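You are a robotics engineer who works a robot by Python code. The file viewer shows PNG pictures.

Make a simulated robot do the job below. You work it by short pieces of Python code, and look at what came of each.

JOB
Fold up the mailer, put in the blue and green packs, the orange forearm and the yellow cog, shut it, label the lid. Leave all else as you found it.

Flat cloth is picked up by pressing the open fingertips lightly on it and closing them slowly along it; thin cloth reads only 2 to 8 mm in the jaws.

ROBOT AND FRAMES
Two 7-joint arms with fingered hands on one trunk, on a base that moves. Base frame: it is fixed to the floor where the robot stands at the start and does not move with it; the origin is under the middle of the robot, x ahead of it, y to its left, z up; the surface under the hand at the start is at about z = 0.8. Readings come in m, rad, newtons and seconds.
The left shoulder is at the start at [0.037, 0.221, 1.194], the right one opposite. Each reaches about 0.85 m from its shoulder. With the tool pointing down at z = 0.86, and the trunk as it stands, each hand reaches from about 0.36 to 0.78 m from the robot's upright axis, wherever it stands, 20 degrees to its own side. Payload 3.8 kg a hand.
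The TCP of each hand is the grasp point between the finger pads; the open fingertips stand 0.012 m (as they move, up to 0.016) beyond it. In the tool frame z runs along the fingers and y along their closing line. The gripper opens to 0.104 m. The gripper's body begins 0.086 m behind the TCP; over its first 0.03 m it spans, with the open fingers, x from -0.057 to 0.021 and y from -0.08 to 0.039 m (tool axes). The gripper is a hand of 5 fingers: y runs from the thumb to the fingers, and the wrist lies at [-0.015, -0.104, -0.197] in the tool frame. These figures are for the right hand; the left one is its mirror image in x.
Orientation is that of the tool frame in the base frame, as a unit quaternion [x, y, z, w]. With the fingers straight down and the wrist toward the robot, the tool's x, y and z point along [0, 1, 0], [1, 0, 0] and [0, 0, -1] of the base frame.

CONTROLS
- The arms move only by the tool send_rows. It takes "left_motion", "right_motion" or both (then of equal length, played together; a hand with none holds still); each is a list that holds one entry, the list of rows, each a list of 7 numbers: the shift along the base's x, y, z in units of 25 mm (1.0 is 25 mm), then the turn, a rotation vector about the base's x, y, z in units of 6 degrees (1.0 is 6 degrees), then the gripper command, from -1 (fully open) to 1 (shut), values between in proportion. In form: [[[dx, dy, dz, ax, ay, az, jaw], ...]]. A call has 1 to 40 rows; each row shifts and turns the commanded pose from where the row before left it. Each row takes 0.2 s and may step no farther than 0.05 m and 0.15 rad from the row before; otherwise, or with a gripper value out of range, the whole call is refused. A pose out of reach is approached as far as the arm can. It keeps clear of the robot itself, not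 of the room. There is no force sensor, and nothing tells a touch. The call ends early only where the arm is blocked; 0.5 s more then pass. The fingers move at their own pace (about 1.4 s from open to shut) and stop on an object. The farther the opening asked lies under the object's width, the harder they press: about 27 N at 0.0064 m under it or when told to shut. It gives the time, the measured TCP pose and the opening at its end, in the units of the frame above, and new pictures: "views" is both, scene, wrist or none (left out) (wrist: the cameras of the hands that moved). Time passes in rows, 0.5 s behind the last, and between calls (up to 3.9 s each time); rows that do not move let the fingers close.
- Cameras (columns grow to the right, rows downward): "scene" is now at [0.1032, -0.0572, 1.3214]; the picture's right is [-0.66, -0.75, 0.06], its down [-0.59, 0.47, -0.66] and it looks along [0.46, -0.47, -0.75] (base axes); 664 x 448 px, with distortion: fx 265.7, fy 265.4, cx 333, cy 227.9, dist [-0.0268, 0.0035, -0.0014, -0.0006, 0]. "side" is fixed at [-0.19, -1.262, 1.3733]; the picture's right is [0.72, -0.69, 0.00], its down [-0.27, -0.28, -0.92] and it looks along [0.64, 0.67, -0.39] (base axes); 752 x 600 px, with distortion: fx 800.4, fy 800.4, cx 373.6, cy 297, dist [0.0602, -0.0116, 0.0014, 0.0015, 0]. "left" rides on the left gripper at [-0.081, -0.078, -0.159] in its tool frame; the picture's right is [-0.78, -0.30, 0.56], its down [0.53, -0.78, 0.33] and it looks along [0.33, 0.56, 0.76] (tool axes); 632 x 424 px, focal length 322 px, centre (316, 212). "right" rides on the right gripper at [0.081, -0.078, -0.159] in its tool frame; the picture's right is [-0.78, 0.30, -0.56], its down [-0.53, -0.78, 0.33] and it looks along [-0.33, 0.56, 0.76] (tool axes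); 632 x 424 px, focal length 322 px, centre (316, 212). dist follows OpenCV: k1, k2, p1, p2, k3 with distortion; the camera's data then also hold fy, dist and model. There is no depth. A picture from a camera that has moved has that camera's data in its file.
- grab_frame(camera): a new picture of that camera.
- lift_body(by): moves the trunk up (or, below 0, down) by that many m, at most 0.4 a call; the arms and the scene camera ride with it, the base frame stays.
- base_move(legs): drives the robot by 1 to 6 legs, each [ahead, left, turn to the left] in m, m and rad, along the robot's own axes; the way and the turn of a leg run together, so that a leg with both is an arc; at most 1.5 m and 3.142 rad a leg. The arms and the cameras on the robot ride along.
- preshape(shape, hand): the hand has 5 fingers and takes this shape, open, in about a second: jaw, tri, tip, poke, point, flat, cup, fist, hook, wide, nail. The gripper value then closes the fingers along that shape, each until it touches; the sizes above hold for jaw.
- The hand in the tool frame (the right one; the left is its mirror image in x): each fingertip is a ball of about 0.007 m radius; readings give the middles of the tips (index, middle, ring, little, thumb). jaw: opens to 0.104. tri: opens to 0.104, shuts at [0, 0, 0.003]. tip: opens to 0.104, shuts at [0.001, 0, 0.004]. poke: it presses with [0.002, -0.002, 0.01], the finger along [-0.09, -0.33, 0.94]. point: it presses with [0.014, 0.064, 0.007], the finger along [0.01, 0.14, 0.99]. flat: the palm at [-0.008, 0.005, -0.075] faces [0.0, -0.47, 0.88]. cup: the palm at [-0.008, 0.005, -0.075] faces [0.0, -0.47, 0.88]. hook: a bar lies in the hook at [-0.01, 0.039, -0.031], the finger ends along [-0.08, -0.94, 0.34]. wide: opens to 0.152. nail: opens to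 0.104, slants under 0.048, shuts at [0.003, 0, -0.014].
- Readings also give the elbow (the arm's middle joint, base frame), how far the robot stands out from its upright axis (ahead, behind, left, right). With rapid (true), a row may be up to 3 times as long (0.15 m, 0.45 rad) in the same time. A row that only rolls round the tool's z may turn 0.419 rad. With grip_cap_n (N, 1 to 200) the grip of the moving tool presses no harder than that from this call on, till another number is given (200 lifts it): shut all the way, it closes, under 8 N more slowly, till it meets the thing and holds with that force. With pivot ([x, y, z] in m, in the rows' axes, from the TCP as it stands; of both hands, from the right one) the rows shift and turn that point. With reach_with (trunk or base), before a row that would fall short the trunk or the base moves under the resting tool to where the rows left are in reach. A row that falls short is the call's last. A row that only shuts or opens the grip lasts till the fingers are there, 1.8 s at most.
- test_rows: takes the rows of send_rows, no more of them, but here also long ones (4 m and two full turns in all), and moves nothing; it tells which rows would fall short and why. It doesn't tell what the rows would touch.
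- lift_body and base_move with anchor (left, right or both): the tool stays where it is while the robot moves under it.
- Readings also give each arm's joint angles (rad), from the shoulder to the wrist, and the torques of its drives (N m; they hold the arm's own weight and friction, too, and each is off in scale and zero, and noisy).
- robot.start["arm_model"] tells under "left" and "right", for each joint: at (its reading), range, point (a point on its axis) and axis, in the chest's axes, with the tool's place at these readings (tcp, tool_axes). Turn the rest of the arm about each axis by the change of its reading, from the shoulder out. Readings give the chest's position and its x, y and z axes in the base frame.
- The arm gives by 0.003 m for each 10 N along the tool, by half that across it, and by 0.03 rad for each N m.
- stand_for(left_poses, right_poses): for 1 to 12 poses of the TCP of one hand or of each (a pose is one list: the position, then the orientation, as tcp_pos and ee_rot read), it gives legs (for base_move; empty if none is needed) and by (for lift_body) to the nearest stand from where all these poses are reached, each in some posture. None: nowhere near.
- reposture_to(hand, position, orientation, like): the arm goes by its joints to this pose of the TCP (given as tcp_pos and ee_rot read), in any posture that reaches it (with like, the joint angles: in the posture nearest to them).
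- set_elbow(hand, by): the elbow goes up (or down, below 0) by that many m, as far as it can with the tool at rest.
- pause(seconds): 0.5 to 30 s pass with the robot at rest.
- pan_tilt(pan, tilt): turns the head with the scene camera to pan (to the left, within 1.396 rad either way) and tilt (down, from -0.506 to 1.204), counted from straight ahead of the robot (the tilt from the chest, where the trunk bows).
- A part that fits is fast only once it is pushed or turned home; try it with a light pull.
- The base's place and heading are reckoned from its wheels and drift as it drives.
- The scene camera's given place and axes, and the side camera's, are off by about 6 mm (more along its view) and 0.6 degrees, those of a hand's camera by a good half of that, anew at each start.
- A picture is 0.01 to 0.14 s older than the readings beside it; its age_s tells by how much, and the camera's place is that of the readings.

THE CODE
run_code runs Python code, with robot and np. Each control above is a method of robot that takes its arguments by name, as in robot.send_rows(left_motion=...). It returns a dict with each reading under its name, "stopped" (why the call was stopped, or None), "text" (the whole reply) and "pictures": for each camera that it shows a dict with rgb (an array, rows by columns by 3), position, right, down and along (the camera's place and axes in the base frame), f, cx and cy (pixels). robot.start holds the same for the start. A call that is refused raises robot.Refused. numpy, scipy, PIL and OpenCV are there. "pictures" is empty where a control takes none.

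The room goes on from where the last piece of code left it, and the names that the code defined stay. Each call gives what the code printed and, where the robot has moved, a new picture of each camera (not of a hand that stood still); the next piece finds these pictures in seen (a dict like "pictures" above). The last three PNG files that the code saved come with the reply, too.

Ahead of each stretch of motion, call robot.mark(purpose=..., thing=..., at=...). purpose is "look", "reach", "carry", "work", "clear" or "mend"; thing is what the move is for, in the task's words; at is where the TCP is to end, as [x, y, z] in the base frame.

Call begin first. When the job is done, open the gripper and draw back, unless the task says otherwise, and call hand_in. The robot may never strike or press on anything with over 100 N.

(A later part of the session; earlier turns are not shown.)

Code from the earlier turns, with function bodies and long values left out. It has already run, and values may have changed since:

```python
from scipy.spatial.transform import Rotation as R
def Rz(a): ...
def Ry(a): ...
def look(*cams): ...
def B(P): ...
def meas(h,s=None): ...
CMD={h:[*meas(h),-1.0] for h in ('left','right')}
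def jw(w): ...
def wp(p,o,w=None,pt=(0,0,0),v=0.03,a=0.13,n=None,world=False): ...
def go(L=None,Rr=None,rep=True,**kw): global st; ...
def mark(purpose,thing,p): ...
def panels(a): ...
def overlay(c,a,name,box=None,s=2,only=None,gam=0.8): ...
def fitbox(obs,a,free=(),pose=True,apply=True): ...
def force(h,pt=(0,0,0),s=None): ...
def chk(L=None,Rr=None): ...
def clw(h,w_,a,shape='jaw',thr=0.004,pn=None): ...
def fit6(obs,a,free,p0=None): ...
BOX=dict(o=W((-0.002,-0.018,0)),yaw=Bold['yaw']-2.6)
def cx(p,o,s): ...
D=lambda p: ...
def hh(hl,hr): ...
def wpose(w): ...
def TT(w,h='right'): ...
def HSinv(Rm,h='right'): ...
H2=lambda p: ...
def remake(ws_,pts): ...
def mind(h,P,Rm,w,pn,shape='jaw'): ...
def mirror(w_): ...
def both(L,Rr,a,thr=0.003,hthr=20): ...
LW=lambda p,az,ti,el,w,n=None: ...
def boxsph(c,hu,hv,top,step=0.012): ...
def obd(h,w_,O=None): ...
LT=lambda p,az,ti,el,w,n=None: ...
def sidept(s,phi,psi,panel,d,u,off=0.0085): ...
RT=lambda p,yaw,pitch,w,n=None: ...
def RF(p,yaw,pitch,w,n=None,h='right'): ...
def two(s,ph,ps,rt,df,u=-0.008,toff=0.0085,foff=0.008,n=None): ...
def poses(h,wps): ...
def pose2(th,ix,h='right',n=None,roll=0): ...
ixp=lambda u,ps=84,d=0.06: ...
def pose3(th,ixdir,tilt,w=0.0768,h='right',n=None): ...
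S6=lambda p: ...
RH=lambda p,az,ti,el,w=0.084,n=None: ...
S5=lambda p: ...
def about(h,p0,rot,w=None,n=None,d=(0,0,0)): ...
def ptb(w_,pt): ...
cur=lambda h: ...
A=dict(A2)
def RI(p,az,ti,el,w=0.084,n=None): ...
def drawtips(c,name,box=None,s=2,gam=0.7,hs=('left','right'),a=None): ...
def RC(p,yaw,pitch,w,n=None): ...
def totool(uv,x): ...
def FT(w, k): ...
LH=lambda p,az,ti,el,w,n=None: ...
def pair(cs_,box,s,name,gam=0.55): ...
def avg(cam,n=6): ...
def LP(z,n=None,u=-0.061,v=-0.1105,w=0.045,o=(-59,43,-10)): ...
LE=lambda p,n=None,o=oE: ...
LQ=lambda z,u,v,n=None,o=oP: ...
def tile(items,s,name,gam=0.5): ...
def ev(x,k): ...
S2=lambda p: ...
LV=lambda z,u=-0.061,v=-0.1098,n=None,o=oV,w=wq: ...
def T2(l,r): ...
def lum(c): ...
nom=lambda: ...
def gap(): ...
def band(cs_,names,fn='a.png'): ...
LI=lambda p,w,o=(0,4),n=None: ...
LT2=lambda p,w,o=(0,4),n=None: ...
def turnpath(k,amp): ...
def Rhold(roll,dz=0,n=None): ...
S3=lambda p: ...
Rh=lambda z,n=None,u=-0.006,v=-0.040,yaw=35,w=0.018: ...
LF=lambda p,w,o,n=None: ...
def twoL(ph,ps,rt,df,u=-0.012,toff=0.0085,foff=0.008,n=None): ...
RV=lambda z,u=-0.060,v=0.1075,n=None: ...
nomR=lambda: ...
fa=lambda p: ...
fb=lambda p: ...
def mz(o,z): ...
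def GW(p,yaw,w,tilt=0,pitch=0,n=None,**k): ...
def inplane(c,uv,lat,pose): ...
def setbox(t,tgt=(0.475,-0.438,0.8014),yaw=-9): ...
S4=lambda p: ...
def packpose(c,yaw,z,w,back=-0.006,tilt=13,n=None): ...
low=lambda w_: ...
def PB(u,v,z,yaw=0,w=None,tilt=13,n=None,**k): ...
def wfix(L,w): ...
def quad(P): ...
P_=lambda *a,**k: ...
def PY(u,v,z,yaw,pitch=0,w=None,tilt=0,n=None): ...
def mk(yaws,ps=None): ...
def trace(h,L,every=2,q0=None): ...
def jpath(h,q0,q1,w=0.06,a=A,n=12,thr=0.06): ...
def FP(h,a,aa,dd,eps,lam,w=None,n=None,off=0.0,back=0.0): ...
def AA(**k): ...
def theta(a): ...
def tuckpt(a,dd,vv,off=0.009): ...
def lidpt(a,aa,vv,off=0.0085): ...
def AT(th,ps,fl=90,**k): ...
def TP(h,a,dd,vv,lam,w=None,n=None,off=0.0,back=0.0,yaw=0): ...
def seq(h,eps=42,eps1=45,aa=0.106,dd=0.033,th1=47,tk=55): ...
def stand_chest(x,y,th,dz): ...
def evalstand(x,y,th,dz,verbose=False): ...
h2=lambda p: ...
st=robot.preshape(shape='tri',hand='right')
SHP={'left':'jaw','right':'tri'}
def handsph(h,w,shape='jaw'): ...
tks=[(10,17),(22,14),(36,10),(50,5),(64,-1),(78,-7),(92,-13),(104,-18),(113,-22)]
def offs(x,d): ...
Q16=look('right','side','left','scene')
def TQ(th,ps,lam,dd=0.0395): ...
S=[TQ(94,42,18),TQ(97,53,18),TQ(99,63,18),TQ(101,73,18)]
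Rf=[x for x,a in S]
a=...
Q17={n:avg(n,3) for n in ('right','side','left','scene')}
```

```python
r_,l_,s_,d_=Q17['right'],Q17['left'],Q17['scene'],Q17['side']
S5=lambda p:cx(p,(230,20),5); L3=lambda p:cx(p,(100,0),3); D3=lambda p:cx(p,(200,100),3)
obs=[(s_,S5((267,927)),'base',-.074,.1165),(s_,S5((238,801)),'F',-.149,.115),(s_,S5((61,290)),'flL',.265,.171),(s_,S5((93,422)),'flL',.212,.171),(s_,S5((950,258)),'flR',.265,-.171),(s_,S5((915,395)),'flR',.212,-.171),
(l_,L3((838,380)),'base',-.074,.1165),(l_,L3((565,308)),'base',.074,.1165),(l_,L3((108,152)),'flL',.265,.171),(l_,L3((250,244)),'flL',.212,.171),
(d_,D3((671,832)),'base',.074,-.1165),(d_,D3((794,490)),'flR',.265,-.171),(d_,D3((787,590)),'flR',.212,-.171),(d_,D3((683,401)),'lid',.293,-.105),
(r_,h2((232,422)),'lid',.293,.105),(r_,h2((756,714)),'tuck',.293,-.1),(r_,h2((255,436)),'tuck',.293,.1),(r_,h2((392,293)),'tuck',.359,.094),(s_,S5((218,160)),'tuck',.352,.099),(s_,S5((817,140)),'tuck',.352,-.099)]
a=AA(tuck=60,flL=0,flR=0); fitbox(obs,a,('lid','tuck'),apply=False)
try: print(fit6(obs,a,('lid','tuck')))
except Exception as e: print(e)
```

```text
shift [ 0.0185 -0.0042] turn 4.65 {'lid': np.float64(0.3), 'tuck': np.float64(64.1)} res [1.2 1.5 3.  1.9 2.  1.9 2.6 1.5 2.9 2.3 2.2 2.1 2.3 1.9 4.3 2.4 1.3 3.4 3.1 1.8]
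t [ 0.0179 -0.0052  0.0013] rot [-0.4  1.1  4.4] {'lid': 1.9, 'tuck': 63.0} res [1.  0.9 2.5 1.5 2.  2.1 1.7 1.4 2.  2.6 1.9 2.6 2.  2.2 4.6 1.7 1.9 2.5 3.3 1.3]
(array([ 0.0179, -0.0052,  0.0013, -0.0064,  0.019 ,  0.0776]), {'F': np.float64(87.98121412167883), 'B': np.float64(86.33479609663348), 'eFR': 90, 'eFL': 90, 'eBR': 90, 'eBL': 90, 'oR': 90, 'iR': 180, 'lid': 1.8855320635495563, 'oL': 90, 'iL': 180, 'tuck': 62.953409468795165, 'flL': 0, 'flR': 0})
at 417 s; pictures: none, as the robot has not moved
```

```python
BOX['o']=BOX['o']+Rz(BOX['yaw'])@np.array([0.018,-0.0045,0]); BOX['yaw']+=4.55; A['lid']=1.0
a=AA(tuck=63.5); cr0=(panels(a)['Ttuck']@np.array([0.293,0,0.001,1]))[:3]
Pm,Rm_=meas('right'); pp=B(Pm+Rm_@np.array([0,-0.0005,0.003])); print(cr0,pp,np.linalg.norm((pp-cr0)[[0,2]]))
R00=CMD['right'][1].copy()
def TR(dps,dhand,dz=0.0):
    p=cr0+Ry(-dps)@(pp-cr0)+[0,0,dz]
    return wp(p,Rz(BOX['yaw'])@Ry(-dhand)@Rz(-BOX['yaw'])@R00,0.0,pt=(0,-0.0005,0.003),n=1)
Rf=[TR(8,2),TR(16,4),TR(25,6)]
for x,dp in zip(Rf+[TR(48,10)],(8,16,25,48)): print(B(x['P']).round(3),{k[0]+':'+k[1]:v for k,v in clw('right',dict(x,j=jw(0.003)),AA(tuck=63.5+dp),thr=0.03).items() if k[0] not in('tuck','lid')})
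go(None,Rf,grip_cap_n=3); print(st['right_fingertips'],force('right'))
a=AA(tuck=88.5)
Q18=look('right','side','left','scene'); drawtips(Q18['right'],'b.png',hs=('right',),a=a); drawtips(Q18['side'],'c.png',box=(200,100,480,440),s=3,hs=('right',),a=a)
```

```text
[0.0855 0.     0.2197] [0.053  0.0003 0.2384] 0.03749642341845792
[0.051 0.    0.234] {}
[0.049 0.    0.229] {}
[0.048 0.    0.223] {}
[0.05  0.    0.208] {'F:wrist': 29}
right tcp [0.0447 0.0015 0.2272] err mm [-0.5  1.   3.6] deg 0.3 w 0.0 
   index [0.0505 0.0098 0.2332] thumb [0.0473 0.0018 0.2197] elbow [-0.33 -0.28  0.18] 
   q [1.154, 0.401, -1.44, 1.602, -1.168, -1.307, 1.869] tau [11.45, -1.21, 3.51, 0.85, 0.29, 0.34, 0.05]
[[0.0088, 0.0062, 0.0047], [-0.0092, 0.0081, 0.0053], [-0.0251, -0.0061, -0.0633], [-0.0358, -0.0071, -0.0674], [0.0004, -0.0073, 0.0031]] (array([-0.6, -1.7,  7.3]), array([ 0.72, -1.04, -0.46, -0.23,  0.11, -0.14,  0.  ]))
at 419 s; pictures: scene, right, side, b.png, c.png
```

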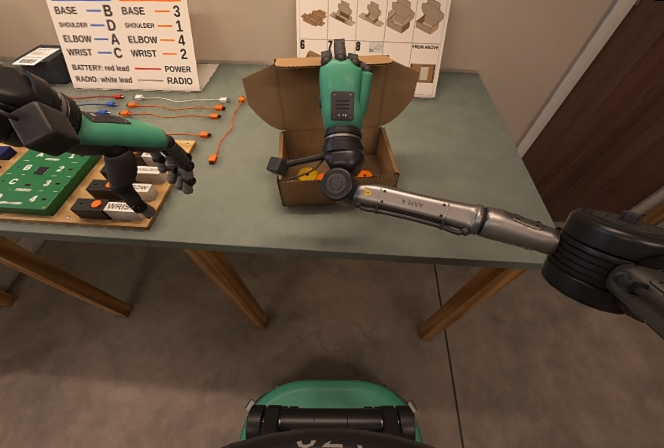

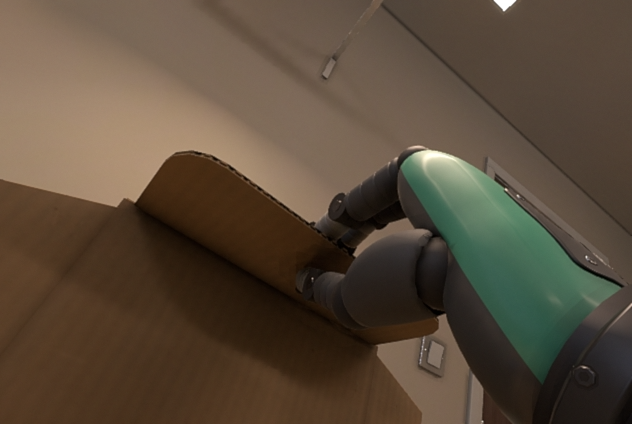

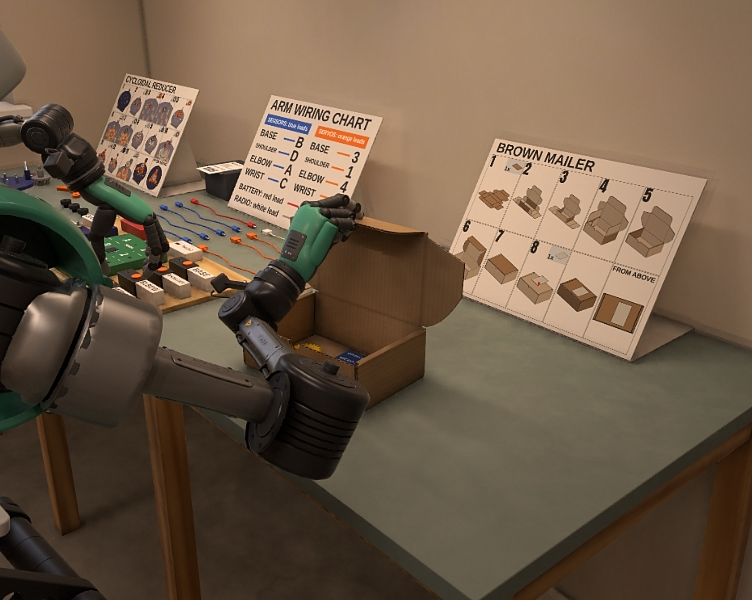

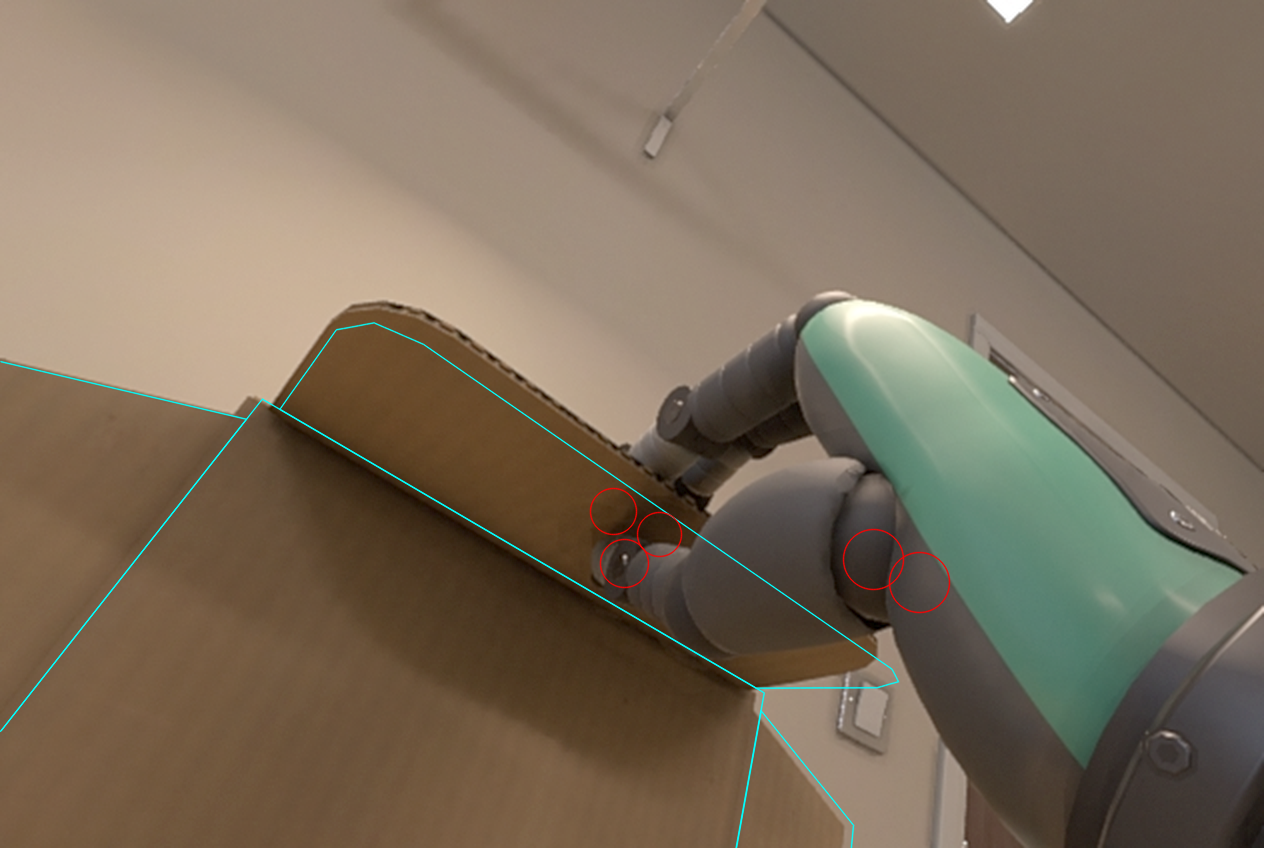

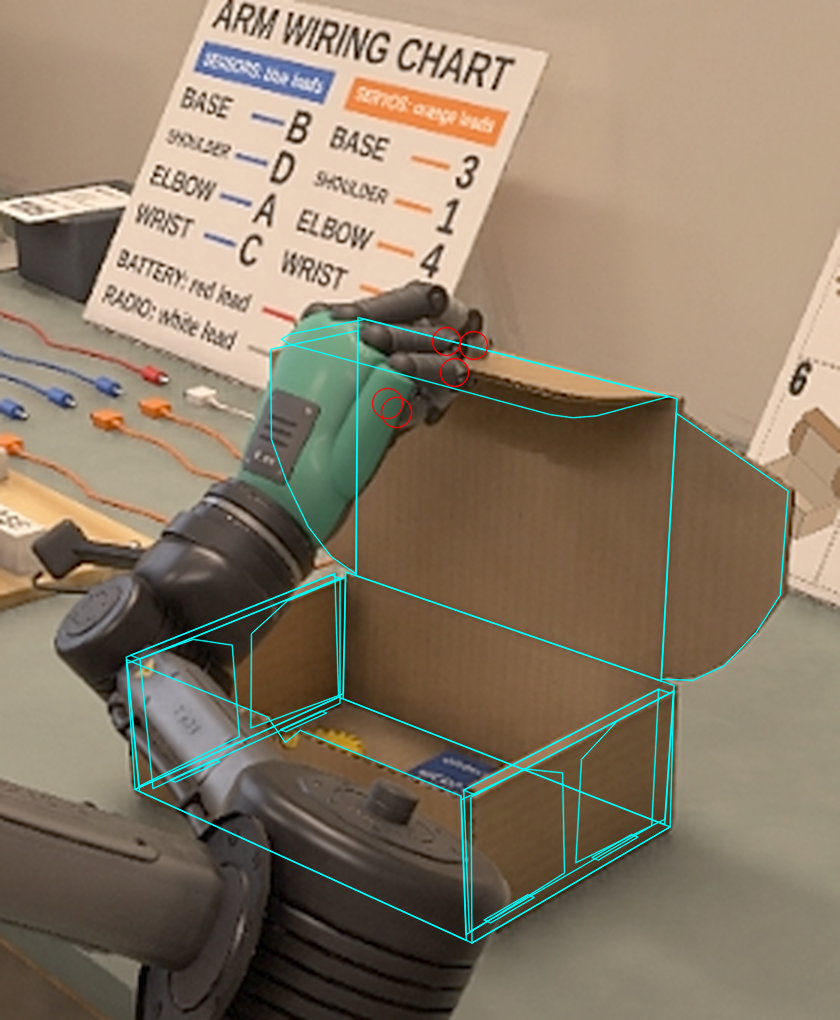

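```python
Rf=[TR(35,8),TR(45,10),TR(55,12)]
for x,dp in zip(Rf,(35,45,48)): print(B(x['P']).round(3),{k[0]+':'+k[1]:v for k,v in clw('right',dict(x,j=jw(0.003)),AA(tuck=63.5+dp),thr=0.03).items() if k[0] not in('tuck','lid')})
if chk(None,Rf): go(None,Rf); print(st['right_fingertips'],force('right'))
a=AA(tuck=110)
Q19=look('right','side','left','scene'); drawtips(Q19['right'],'b.png',hs=('right',),a=a); drawtips(Q19['side'],'c.png',box=(200,100,480,440),s=3,hs=('right',),a=a)
```

```text
[0.048 0.    0.216] {}
[0.049 0.    0.21 ] {}
[0.052 0.    0.204] {'F:wrist': 18, 'F:cam': 29}
3 rows: ok
right tcp [0.0478 0.0004 0.2057] err mm [-0.7 -0.1  1.5] deg 0.3 w 0.0 
   index [0.0529 0.0087 0.2122] thumb [0.0509 0.0004 0.1979] elbow [-0.33 -0.26  0.17] 
   q [1.127, 0.346, -1.484, 1.449, -1.321, -1.368, 2.018] tau [11.78, -0.73, 3.51, 0.95, 0.18, 0.41, -0.02]
[[0.0088, 0.0062, 0.0047], [-0.0097, 0.0077, 0.0039], [-0.0249, -0.0057, -0.0615], [-0.0374, -0.0068, -0.0666], [0.0001, -0.0079, 0.0028]] (array([-1. , -1.5,  7. ]), array([ 0.7 , -0.4 , -0.56, -0.09,  0.06, -0.06, -0.06]))
at 420 s; pictures: scene, right, side, b.png, c.png
```

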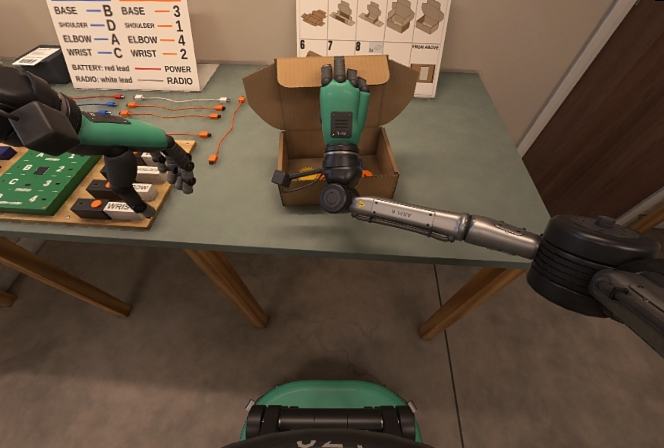

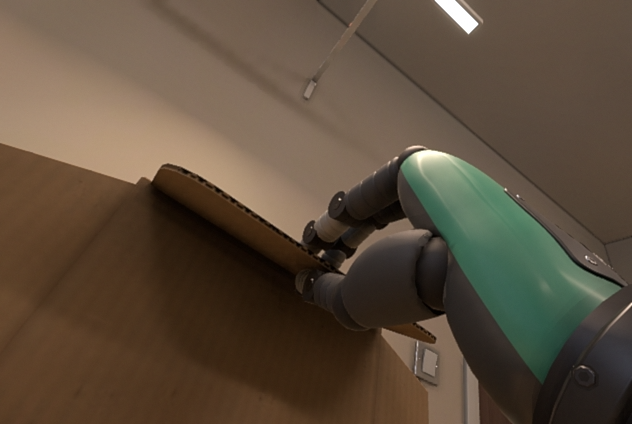

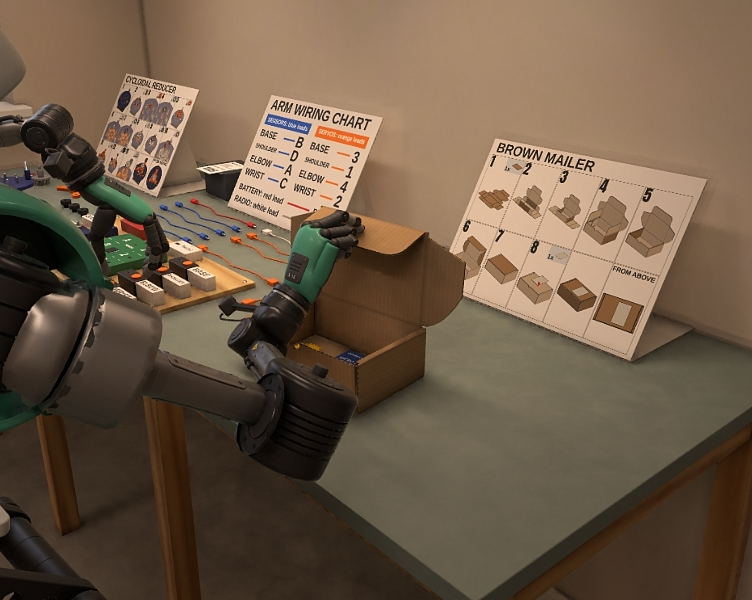

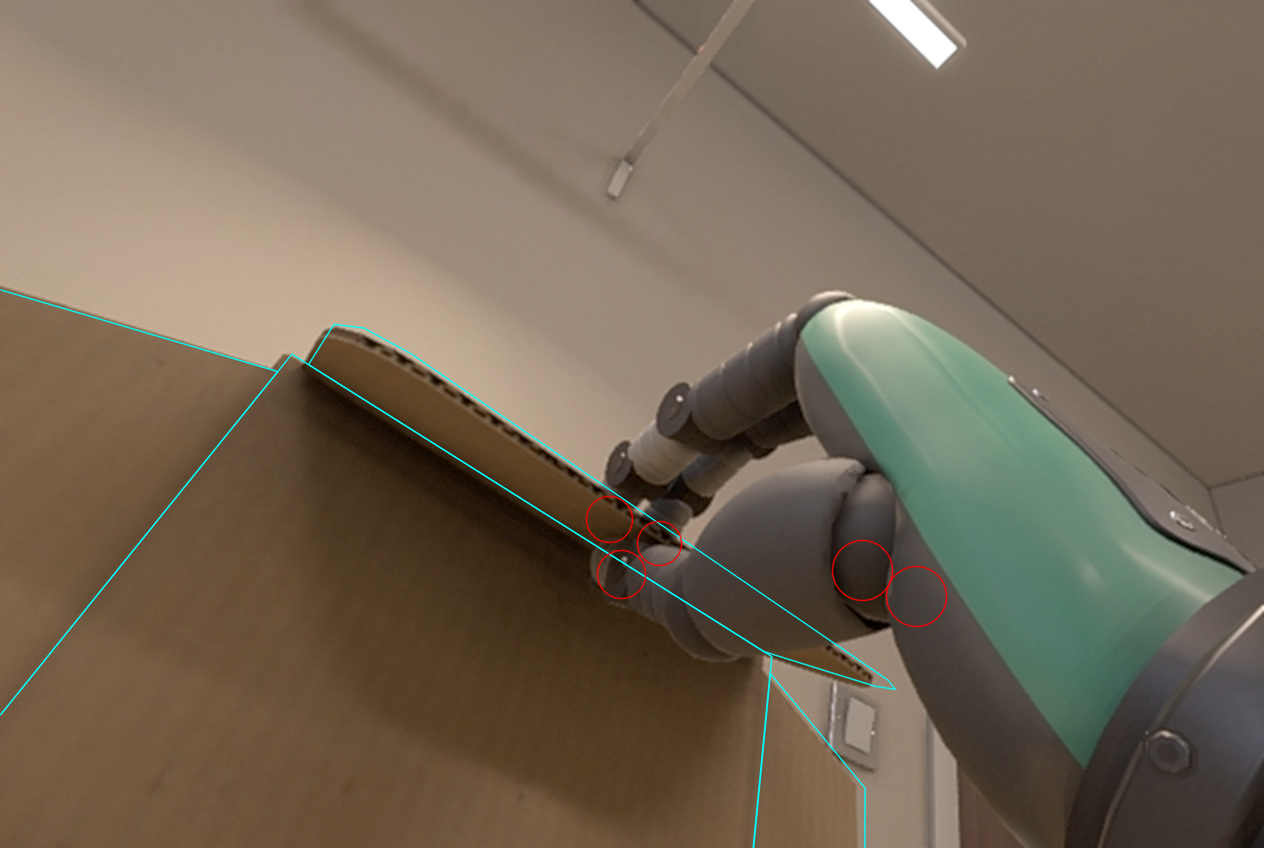

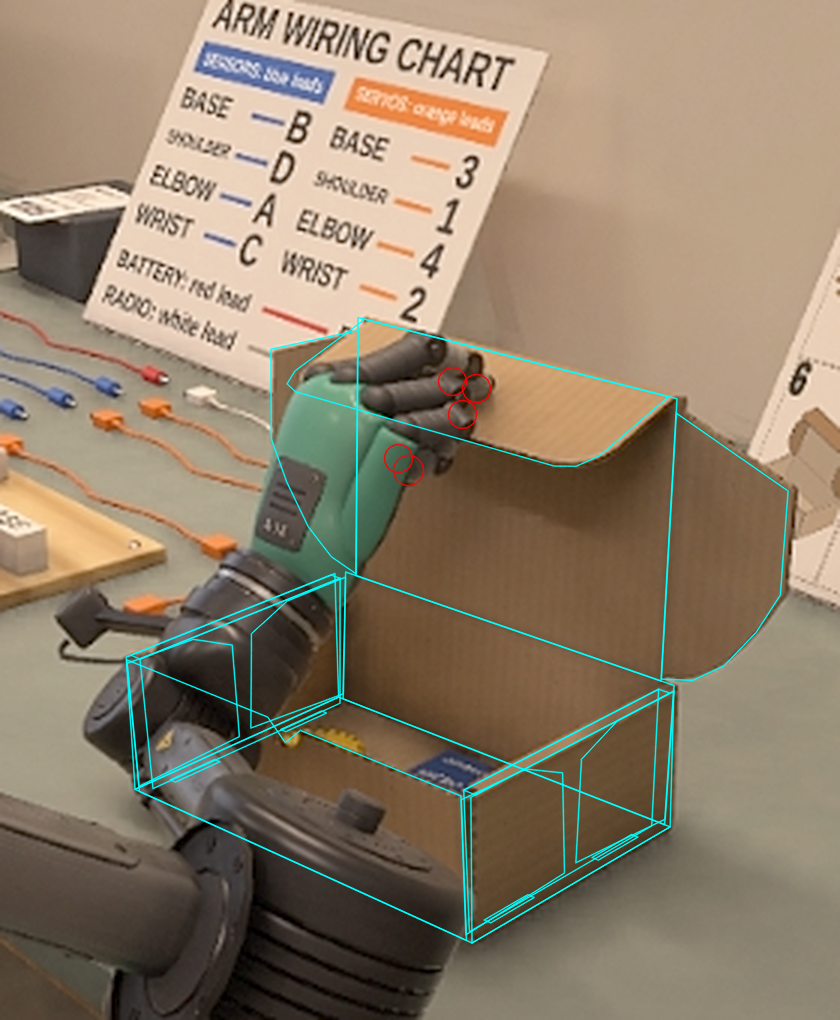

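```python
def slerp_path(h,pts,R1,w0,w1,R0_=None,fr=None,n=2):
    """way points (box frame) with the orientation turning evenly to R1"""
    R0_=CMD[h][1] if R0_ is None else R0_; rv=R.from_matrix(R1@R0_.T).as_rotvec(); fr=fr or np.linspace(0,1,len(pts)+1)[1:]
    return [wp(p,R.from_rotvec(rv*t).as_matrix()@R0_,w0+(w1-w0)*t,n=n) for p,t in zip(pts,fr)]
EPS,LAM,PA,PD=48,-19,0.104,0.034
def flapgo(h,a,k=0.0,w=0.05,n=2,**kw): return FP(h,a,PA+k*np.sin(np.radians(EPS)),PD+k*np.cos(np.radians(EPS)),EPS,LAM,w,n=n,**kw)
a0=AA(tuck=60,flL=0,flR=0)
R00=CMD['right'][1].copy()
rel=[wp((0.046,0,0.212),Rz(BOX['yaw'])@Ry(4)@Rz(-BOX['yaw'])@R00,0.035,n=1),wp((0.036,0,0.228),Rz(BOX['yaw'])@Ry(12)@Rz(-BOX['yaw'])@R00,0.055,n=1),wp((-0.005,-0.015,0.238),Rz(BOX['yaw'])@Ry(22)@Rz(-BOX['yaw'])@R00,0.055,n=2)]
preR=flapgo('right',a0,0.06); preL=flapgo('left',a0,0.06); print(B(preR['P']),B(preL['P']))
Rp=rel+slerp_path('right',[(-0.025,-0.07,0.245),(-0.02,-0.135,0.25),(0.01,-0.185,0.25),(0.05,-0.205,0.245)],preR['R'],0.055,0.05,R0_=rel[-1]['R'],fr=[0.2,0.42,0.64,0.84],n=3)+[preR]
SHP['left']='tri'
Lp=slerp_path('left',[(-0.11,0.25,0.185),(-0.03,0.245,0.22),(0.04,0.22,0.24)],preL['R'],0.104,0.05,fr=[0.28,0.56,0.84],n=3)+[preL]
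print(B(CMD['left'][0]))
both([6]+Lp,Rp,a0,thr=0.014)
fold=lambda h:[flapgo(h,AA(flL=p,flR=p),0,0.0,n=2) for p in (16,32,48,64,80,95)]
tilt=lambda h,th1=47:[flapgo(h,AT(t,60,95),0,0.0,n=2) for t in np.linspace(theta(A),th1,4)[1:]]
chk([6]+Lp+[flapgo('left',a0)],Rp+[flapgo('right',a0)])
chk([6]+Lp+[flapgo('left',a0)]+fold('left')+tilt('left'),Rp+[flapgo('right',a0)]+fold('right')+tilt('right'))
trace('right',Rp+[flapgo('right',a0)]+fold('right')+tilt('right'),every=4); trace('left',Lp+[flapgo('left',a0)]+fold('left')+tilt('left'),every=4)
```

```text
[ 0.0857 -0.1791  0.2243] [0.0857 0.1791 0.2243]
[-0.1732  0.2566  0.1516]
0  L {} R {'tuck:middle': -8, 'tuck:index': -8, 'tuck:index_tip': -5, 'tuck:middle_tip': -5}
1  L {} R {'tuck:middle': 8, 'tuck:index': 8, 'tuck:index_tip': 6, 'tuck:middle_tip': 5}
2  L {} R {'tuck:middle': 9, 'tuck:index': 9, 'tuck:index_tip': 0, 'tuck:middle_tip': 0}
3  L {} R {'tuck:middle_tip': 13, 'tuck:index_tip': 13}
20 rows: right hand would fall short: row 18 (row 18: the arm is stretched; short by 0.011 m and 0.07 rad; the last pose is in reach with the trunk moved by -0.05 m; with reach_with the robot looks for a place from which the rows are in reach)
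left 
38 rows: right hand would fall short: row 18 (row 18: the arm is stretched; short by 0.011 m and 0.07 rad; another posture of the arm reaches the last pose; with reach_with the robot looks for a place from which the rows are in reach)
left 
0 [ 1.13  0.38 -1.46  1.54 -1.23 -1.32  1.93] 0.0 elbow [ 0.21 -0.75  0.97]
4 [ 1.11  0.65 -1.26  2.1  -0.62 -1.27  1.48] 0.0 elbow [ 0.19 -0.82  0.99]
8 [ 1.21  1.03 -1.03  2.21  0.28 -0.98  1.36] 0.0001 elbow [ 0.13 -0.91  1.06]
12 [ 1.44  1.05 -1.03  1.73  1.37 -0.9   0.68] 0.0001 elbow [ 0.14 -0.91  1.1 ]
16 [ 1.64  0.55 -1.03  0.73  1.77 -1.36  0.17] 0.0 elbow [ 0.24 -0.8   1.12]
20 [ 1.73  0.16 -1.06  0.07  1.79 -1.39  0.02] 0.014 elbow [ 0.27 -0.69  1.14]
24 [ 1.77  0.1  -1.13  0.07  1.6  -1.33  0.55] 0.0822 elbow [ 0.27 -0.67  1.16]
28 [ 1.84 -0.12 -1.28  0.07  1.14 -1.42  1.45] 0.1186 elbow [ 0.26 -0.6   1.17]
32 [ 1.79 -0.36 -1.52  0.07  0.87 -1.57  2.26] 0.1297 elbow [ 0.23 -0.54  1.15]
36 [ 1.46 -0.36 -1.39  0.07  0.04 -1.32  2.96] 0.2142 elbow [ 0.23 -0.54  1.07]
end [ 1.41 -0.36 -1.17  0.07 -0.29 -1.31  2.96] 0.2275
0 [ 0.97  1.39 -0.64  2.25  1.48 -1.28  0.36] 0.0 elbow [0.03 0.06 1.1 ]
4 [ 1.17  1.04 -0.65  1.75  1.54 -1.48  0.39] 0.0 elbow [0.12 0.02 1.06]
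8 [ 1.39  0.72 -0.69  1.19  1.53 -1.52  0.43] 0.0 elbow [ 0.19 -0.05  1.07]
12 [ 1.38  0.5  -0.74  0.95  1.48 -1.35  0.46] 0.0 elbow [ 0.22 -0.1   1.06]
16 [ 1.22  0.73 -0.81  1.57  1.09 -1.2   1.39] 0.0 elbow [ 0.18 -0.05  1.03]
20 [ 1.25  0.65 -0.93  1.78  0.63 -1.52  2.15] 0.0 elbow [ 0.19 -0.07  1.03]
24 [ 1.33  0.36 -1.03  1.61  0.38 -1.95  2.62] 0.0 elbow [ 0.23 -0.15  1.03]
28 [ 1.06  0.51 -1.23  1.97 -0.23 -1.84  2.96] 0.0 elbow [ 0.18 -0.11  0.97]
end [ 0.64  0.42 -1.04  1.92 -0.83 -1.6   2.96] 0.0
at 420 s; pictures: scene, side
```

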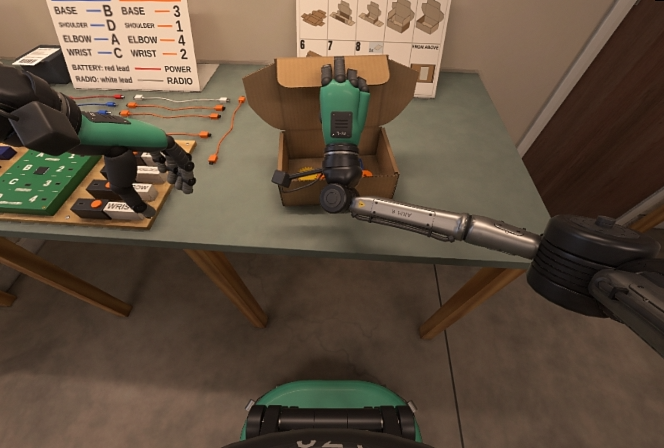

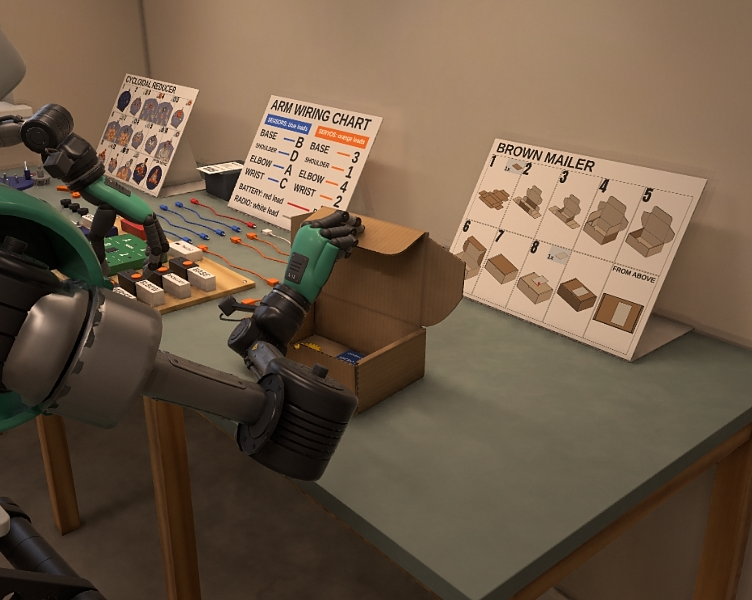

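```python
def flapgo(h,a,k=0.0,w=0.05,n=2,lam=0,eps=None,**kw):
    e=EPS if eps is None else eps
    return FP(h,a,PA+k*np.sin(np.radians(e)),PD+k*np.cos(np.radians(e)),e,lam,w,n=n,**kw)
preR=flapgo('right',a0,0.06); preL=flapgo('left',a0,0.06)
Q_=lambda d:Rz(BOX['yaw'])@Ry(d)@Rz(-BOX['yaw'])@R00
rel=[wp((0.046,0,0.216),Q_(5),0.035,n=1),wp((0.038,0,0.234),Q_(13),0.06,n=1),wp((-0.005,-0.012,0.25),Q_(22),0.06,n=2)]
Rp=rel+slerp_path('right',[(-0.025,-0.07,0.252),(-0.015,-0.135,0.25),(0.025,-0.185,0.245)],preR['R'],0.06,0.05,R0_=rel[-1]['R'],fr=[0.24,0.5,0.76],n=3)+[dict(preR,n=3)]
Lp=slerp_path('left',[(-0.11,0.25,0.185),(-0.03,0.24,0.215),(0.04,0.21,0.23)],preL['R'],0.104,0.05,fr=[0.3,0.6,0.86],n=3)+[preL]
both([5]+Lp,Rp,a0,thr=0.014)
fold=lambda h:[flapgo(h,AA(flL=p,flR=p),0,0.0,n=n,lam=l) for p,l,n in ((16,0,2),(32,0,2),(48,0,2),(64,0,2),(75,-7,1),(86,-14,1),(97,-21,1))]
tilt=lambda h,th1=47:[flapgo(h,AT(t,60,97),0,0.0,n=2,lam=-21) for t in np.linspace(theta(A),th1,4)[1:]]
LL=[5]+Lp+[flapgo('left',a0)]+fold('left')+tilt('left'); RR=Rp+[flapgo('right',a0)]+fold('right')+tilt('right')
chk(LL,RR); trace('right',RR,every=3); trace('left',LL,every=3)
print([hh(wpose(l),wpose(r)) for l,r in zip(LL[-6:],RR[-6:])])
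print({k[0]+':'+k[1]:v for k,v in clw('right',dict(RR[-1],j=jw(0.003)),AT(47,60,97),thr=0.02).items() if k[0]!='flR'})
```

```text
0  L {} R {'tuck:index': -7, 'tuck:index_tip': -8, 'tuck:middle_tip': -8, 'tuck:ring': 13, 'tuck:middle': -7}
2  L {} R {'tuck:middle_tip': 12, 'tuck:index_tip': 12}
35 rows: ok
0 [ 1.13  0.39 -1.44  1.56 -1.21 -1.31  1.91] 0.0 elbow [ 0.21 -0.75  0.98]
3 [ 1.13  0.54 -1.31  2.01 -0.76 -1.32  1.48] 0.0 elbow [ 0.2  -0.79  0.99]
6 [ 1.13  0.83 -1.11  2.24 -0.23 -1.19  1.47] 0.0 elbow [ 0.16 -0.87  1.02]
9 [ 1.22  1.09 -0.98  2.15  0.48 -0.88  1.35] 0.0001 elbow [ 0.12 -0.92  1.07]
12 [ 1.39  1.05 -1.02  1.73  1.32 -0.8   0.79] 0.0001 elbow [ 0.14 -0.91  1.09]
15 [ 1.51  0.68 -1.01  1.04  1.7  -1.08  0.39] 0.0002 elbow [ 0.22 -0.83  1.09]
18 [ 1.43  0.75 -1.11  1.31  1.5  -0.88  0.75] 0.0002 elbow [ 0.2  -0.85  1.07]
21 [ 1.47  0.84 -1.23  1.65  0.92 -0.96  1.63] 0.0001 elbow [ 0.19 -0.87  1.08]
24 [ 1.49  0.71 -1.28  1.75  0.59 -1.38  2.16] 0.0 elbow [ 0.21 -0.84  1.08]
27 [ 1.49  0.53 -1.23  1.65  0.59 -1.68  2.49] 0.0 elbow [ 0.24 -0.79  1.08]
30 [ 1.36  0.62 -1.28  1.89  0.34 -1.65  2.85] 0.0001 elbow [ 0.22 -0.82  1.05]
33 [ 0.85  0.63 -1.11  2.02 -0.43 -1.5   2.96] 0.0002 elbow [ 0.15 -0.82  0.94]
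end [ 0.57  0.53 -0.93  1.98 -0.75 -1.33  2.96] 0.0
0 [ 0.94  1.48 -0.65  2.35  1.44 -1.22  0.36] 0.0 elbow [0.01 0.06 1.12]
3 [ 0.94  1.48 -0.65  2.35  1.44 -1.22  0.36] 0.0 elbow [0.01 0.06 1.12]
6 [ 0.98  1.38 -0.63  2.19  1.49 -1.23  0.41] 0.0 elbow [0.04 0.06 1.1 ]
9 [ 1.07  1.17 -0.62  1.91  1.49 -1.26  0.51] 0.0 elbow [0.08 0.04 1.07]
12 [ 1.17  0.96 -0.65  1.65  1.43 -1.23  0.63] 0.0 elbow [0.13 0.   1.05]
15 [ 1.25  0.75 -0.69  1.4   1.34 -1.13  0.74] 0.0 elbow [ 0.18 -0.04  1.05]
18 [ 1.16  0.74 -0.77  1.56  1.09 -1.03  1.06] 0.0001 elbow [ 0.17 -0.04  1.02]
21 [ 1.14  0.73 -0.84  1.8   0.61 -1.27  1.72] 0.0001 elbow [ 0.17 -0.05  1.02]
24 [ 1.2   0.55 -0.94  1.8   0.3  -1.68  2.11] 0.0 elbow [ 0.2  -0.09  1.01]
27 [ 1.22  0.34 -0.91  1.66  0.23 -1.94  2.4 ] 0.0 elbow [ 0.22 -0.15  1.01]
30 [ 1.13  0.42 -1.04  1.87  0.05 -1.9   2.75] 0.0 elbow [ 0.2  -0.13  0.99]
33 [ 0.85  0.48 -1.14  1.97 -0.53 -1.73  2.96] 0.0001 elbow [ 0.15 -0.12  0.93]
end [ 0.61  0.4  -1.    1.93 -0.85 -1.56  2.96] 0.0
[(71, 'wrist', 'wrist'), (49, 'wrist', 'wrist'), (29, 'wrist', 'wrist'), (29, 'wrist', 'wrist'), (29, 'wrist', 'wrist'), (29, 'wrist', 'wrist')]
{'F:little': 11, 'lid:index_tip': 18, 'tuck:thumb': 10, 'eFR:little': 11, 'oR:little': 9, 'sR:little': 9, 'iR:little': 10}
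at 420 s; pictures: scene, side
```

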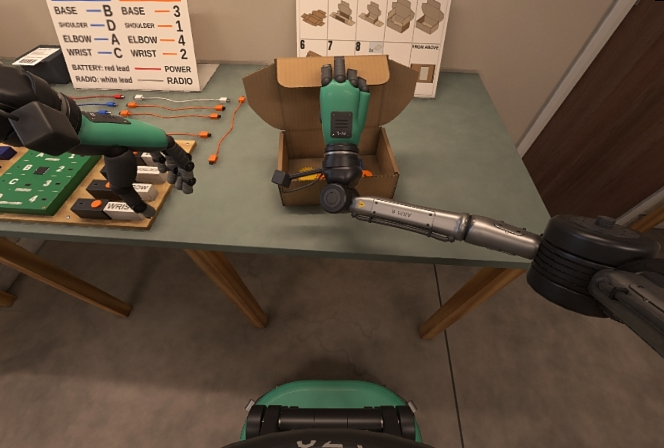

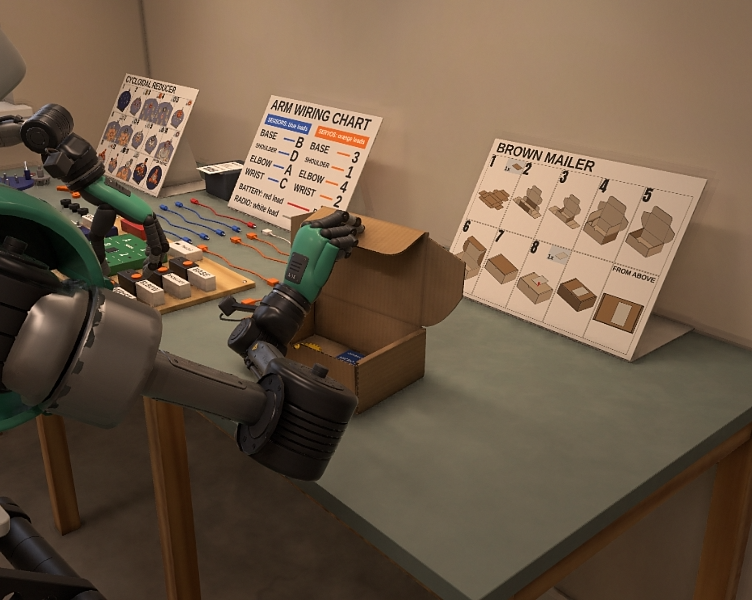

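```python
mark('reach','lid flaps',preL)
st=robot.preshape(shape='tri',hand='left'); CMD['left'][2]=-1.0
mark('clear','lid tuck',rel[-1]); go(None,rel,rep=False,grip_cap_n=10)
mark('reach','lid flaps',flapgo('right',a0))
go(Lp,Rp[3:],grip_cap_n=10)
Q20={n:avg(n,3) for n in ('right','side','left','scene')}
drawtips(Q20['right'],'a.png',hs=('right',),a=a0); drawtips(Q20['left'],'b.png',hs=('left',),a=a0); overlay(Q20['scene'],a0,'c.png',box=(230,10,440,220),s=5)
```

```text
left tcp [0.0894 0.1828 0.2251] err mm [ 3.1  1.6 -1.4] deg 0.1 w 0.0496 
   index [0.1217 0.1733 0.2265] thumb [0.0572 0.1811 0.2231] elbow [-0.29  0.43  0.24] 
   q [1.232, 0.738, -0.667, 1.391, 1.328, -1.136, 0.726] tau [16.39, 3.15, 7.33, 3.69, 0.24, 1.05, 0.18]
right tcp [ 0.0878 -0.1813  0.2255] err mm [ 1.5 -0.1 -1. ] deg 0.2 w 0.0504 
   index [ 0.1197 -0.1726  0.2271] thumb [ 0.0543 -0.1792  0.2254] elbow [-0.33 -0.35  0.29] 
   q [1.494, 0.668, -0.972, 1.031, 1.674, -1.091, 0.382] tau [18.44, 1.06, 4.72, 1.09, 0.61, 1.08, -0.02]
at 426 s; pictures: scene, right, left, side, a.png, b.png, c.png
```

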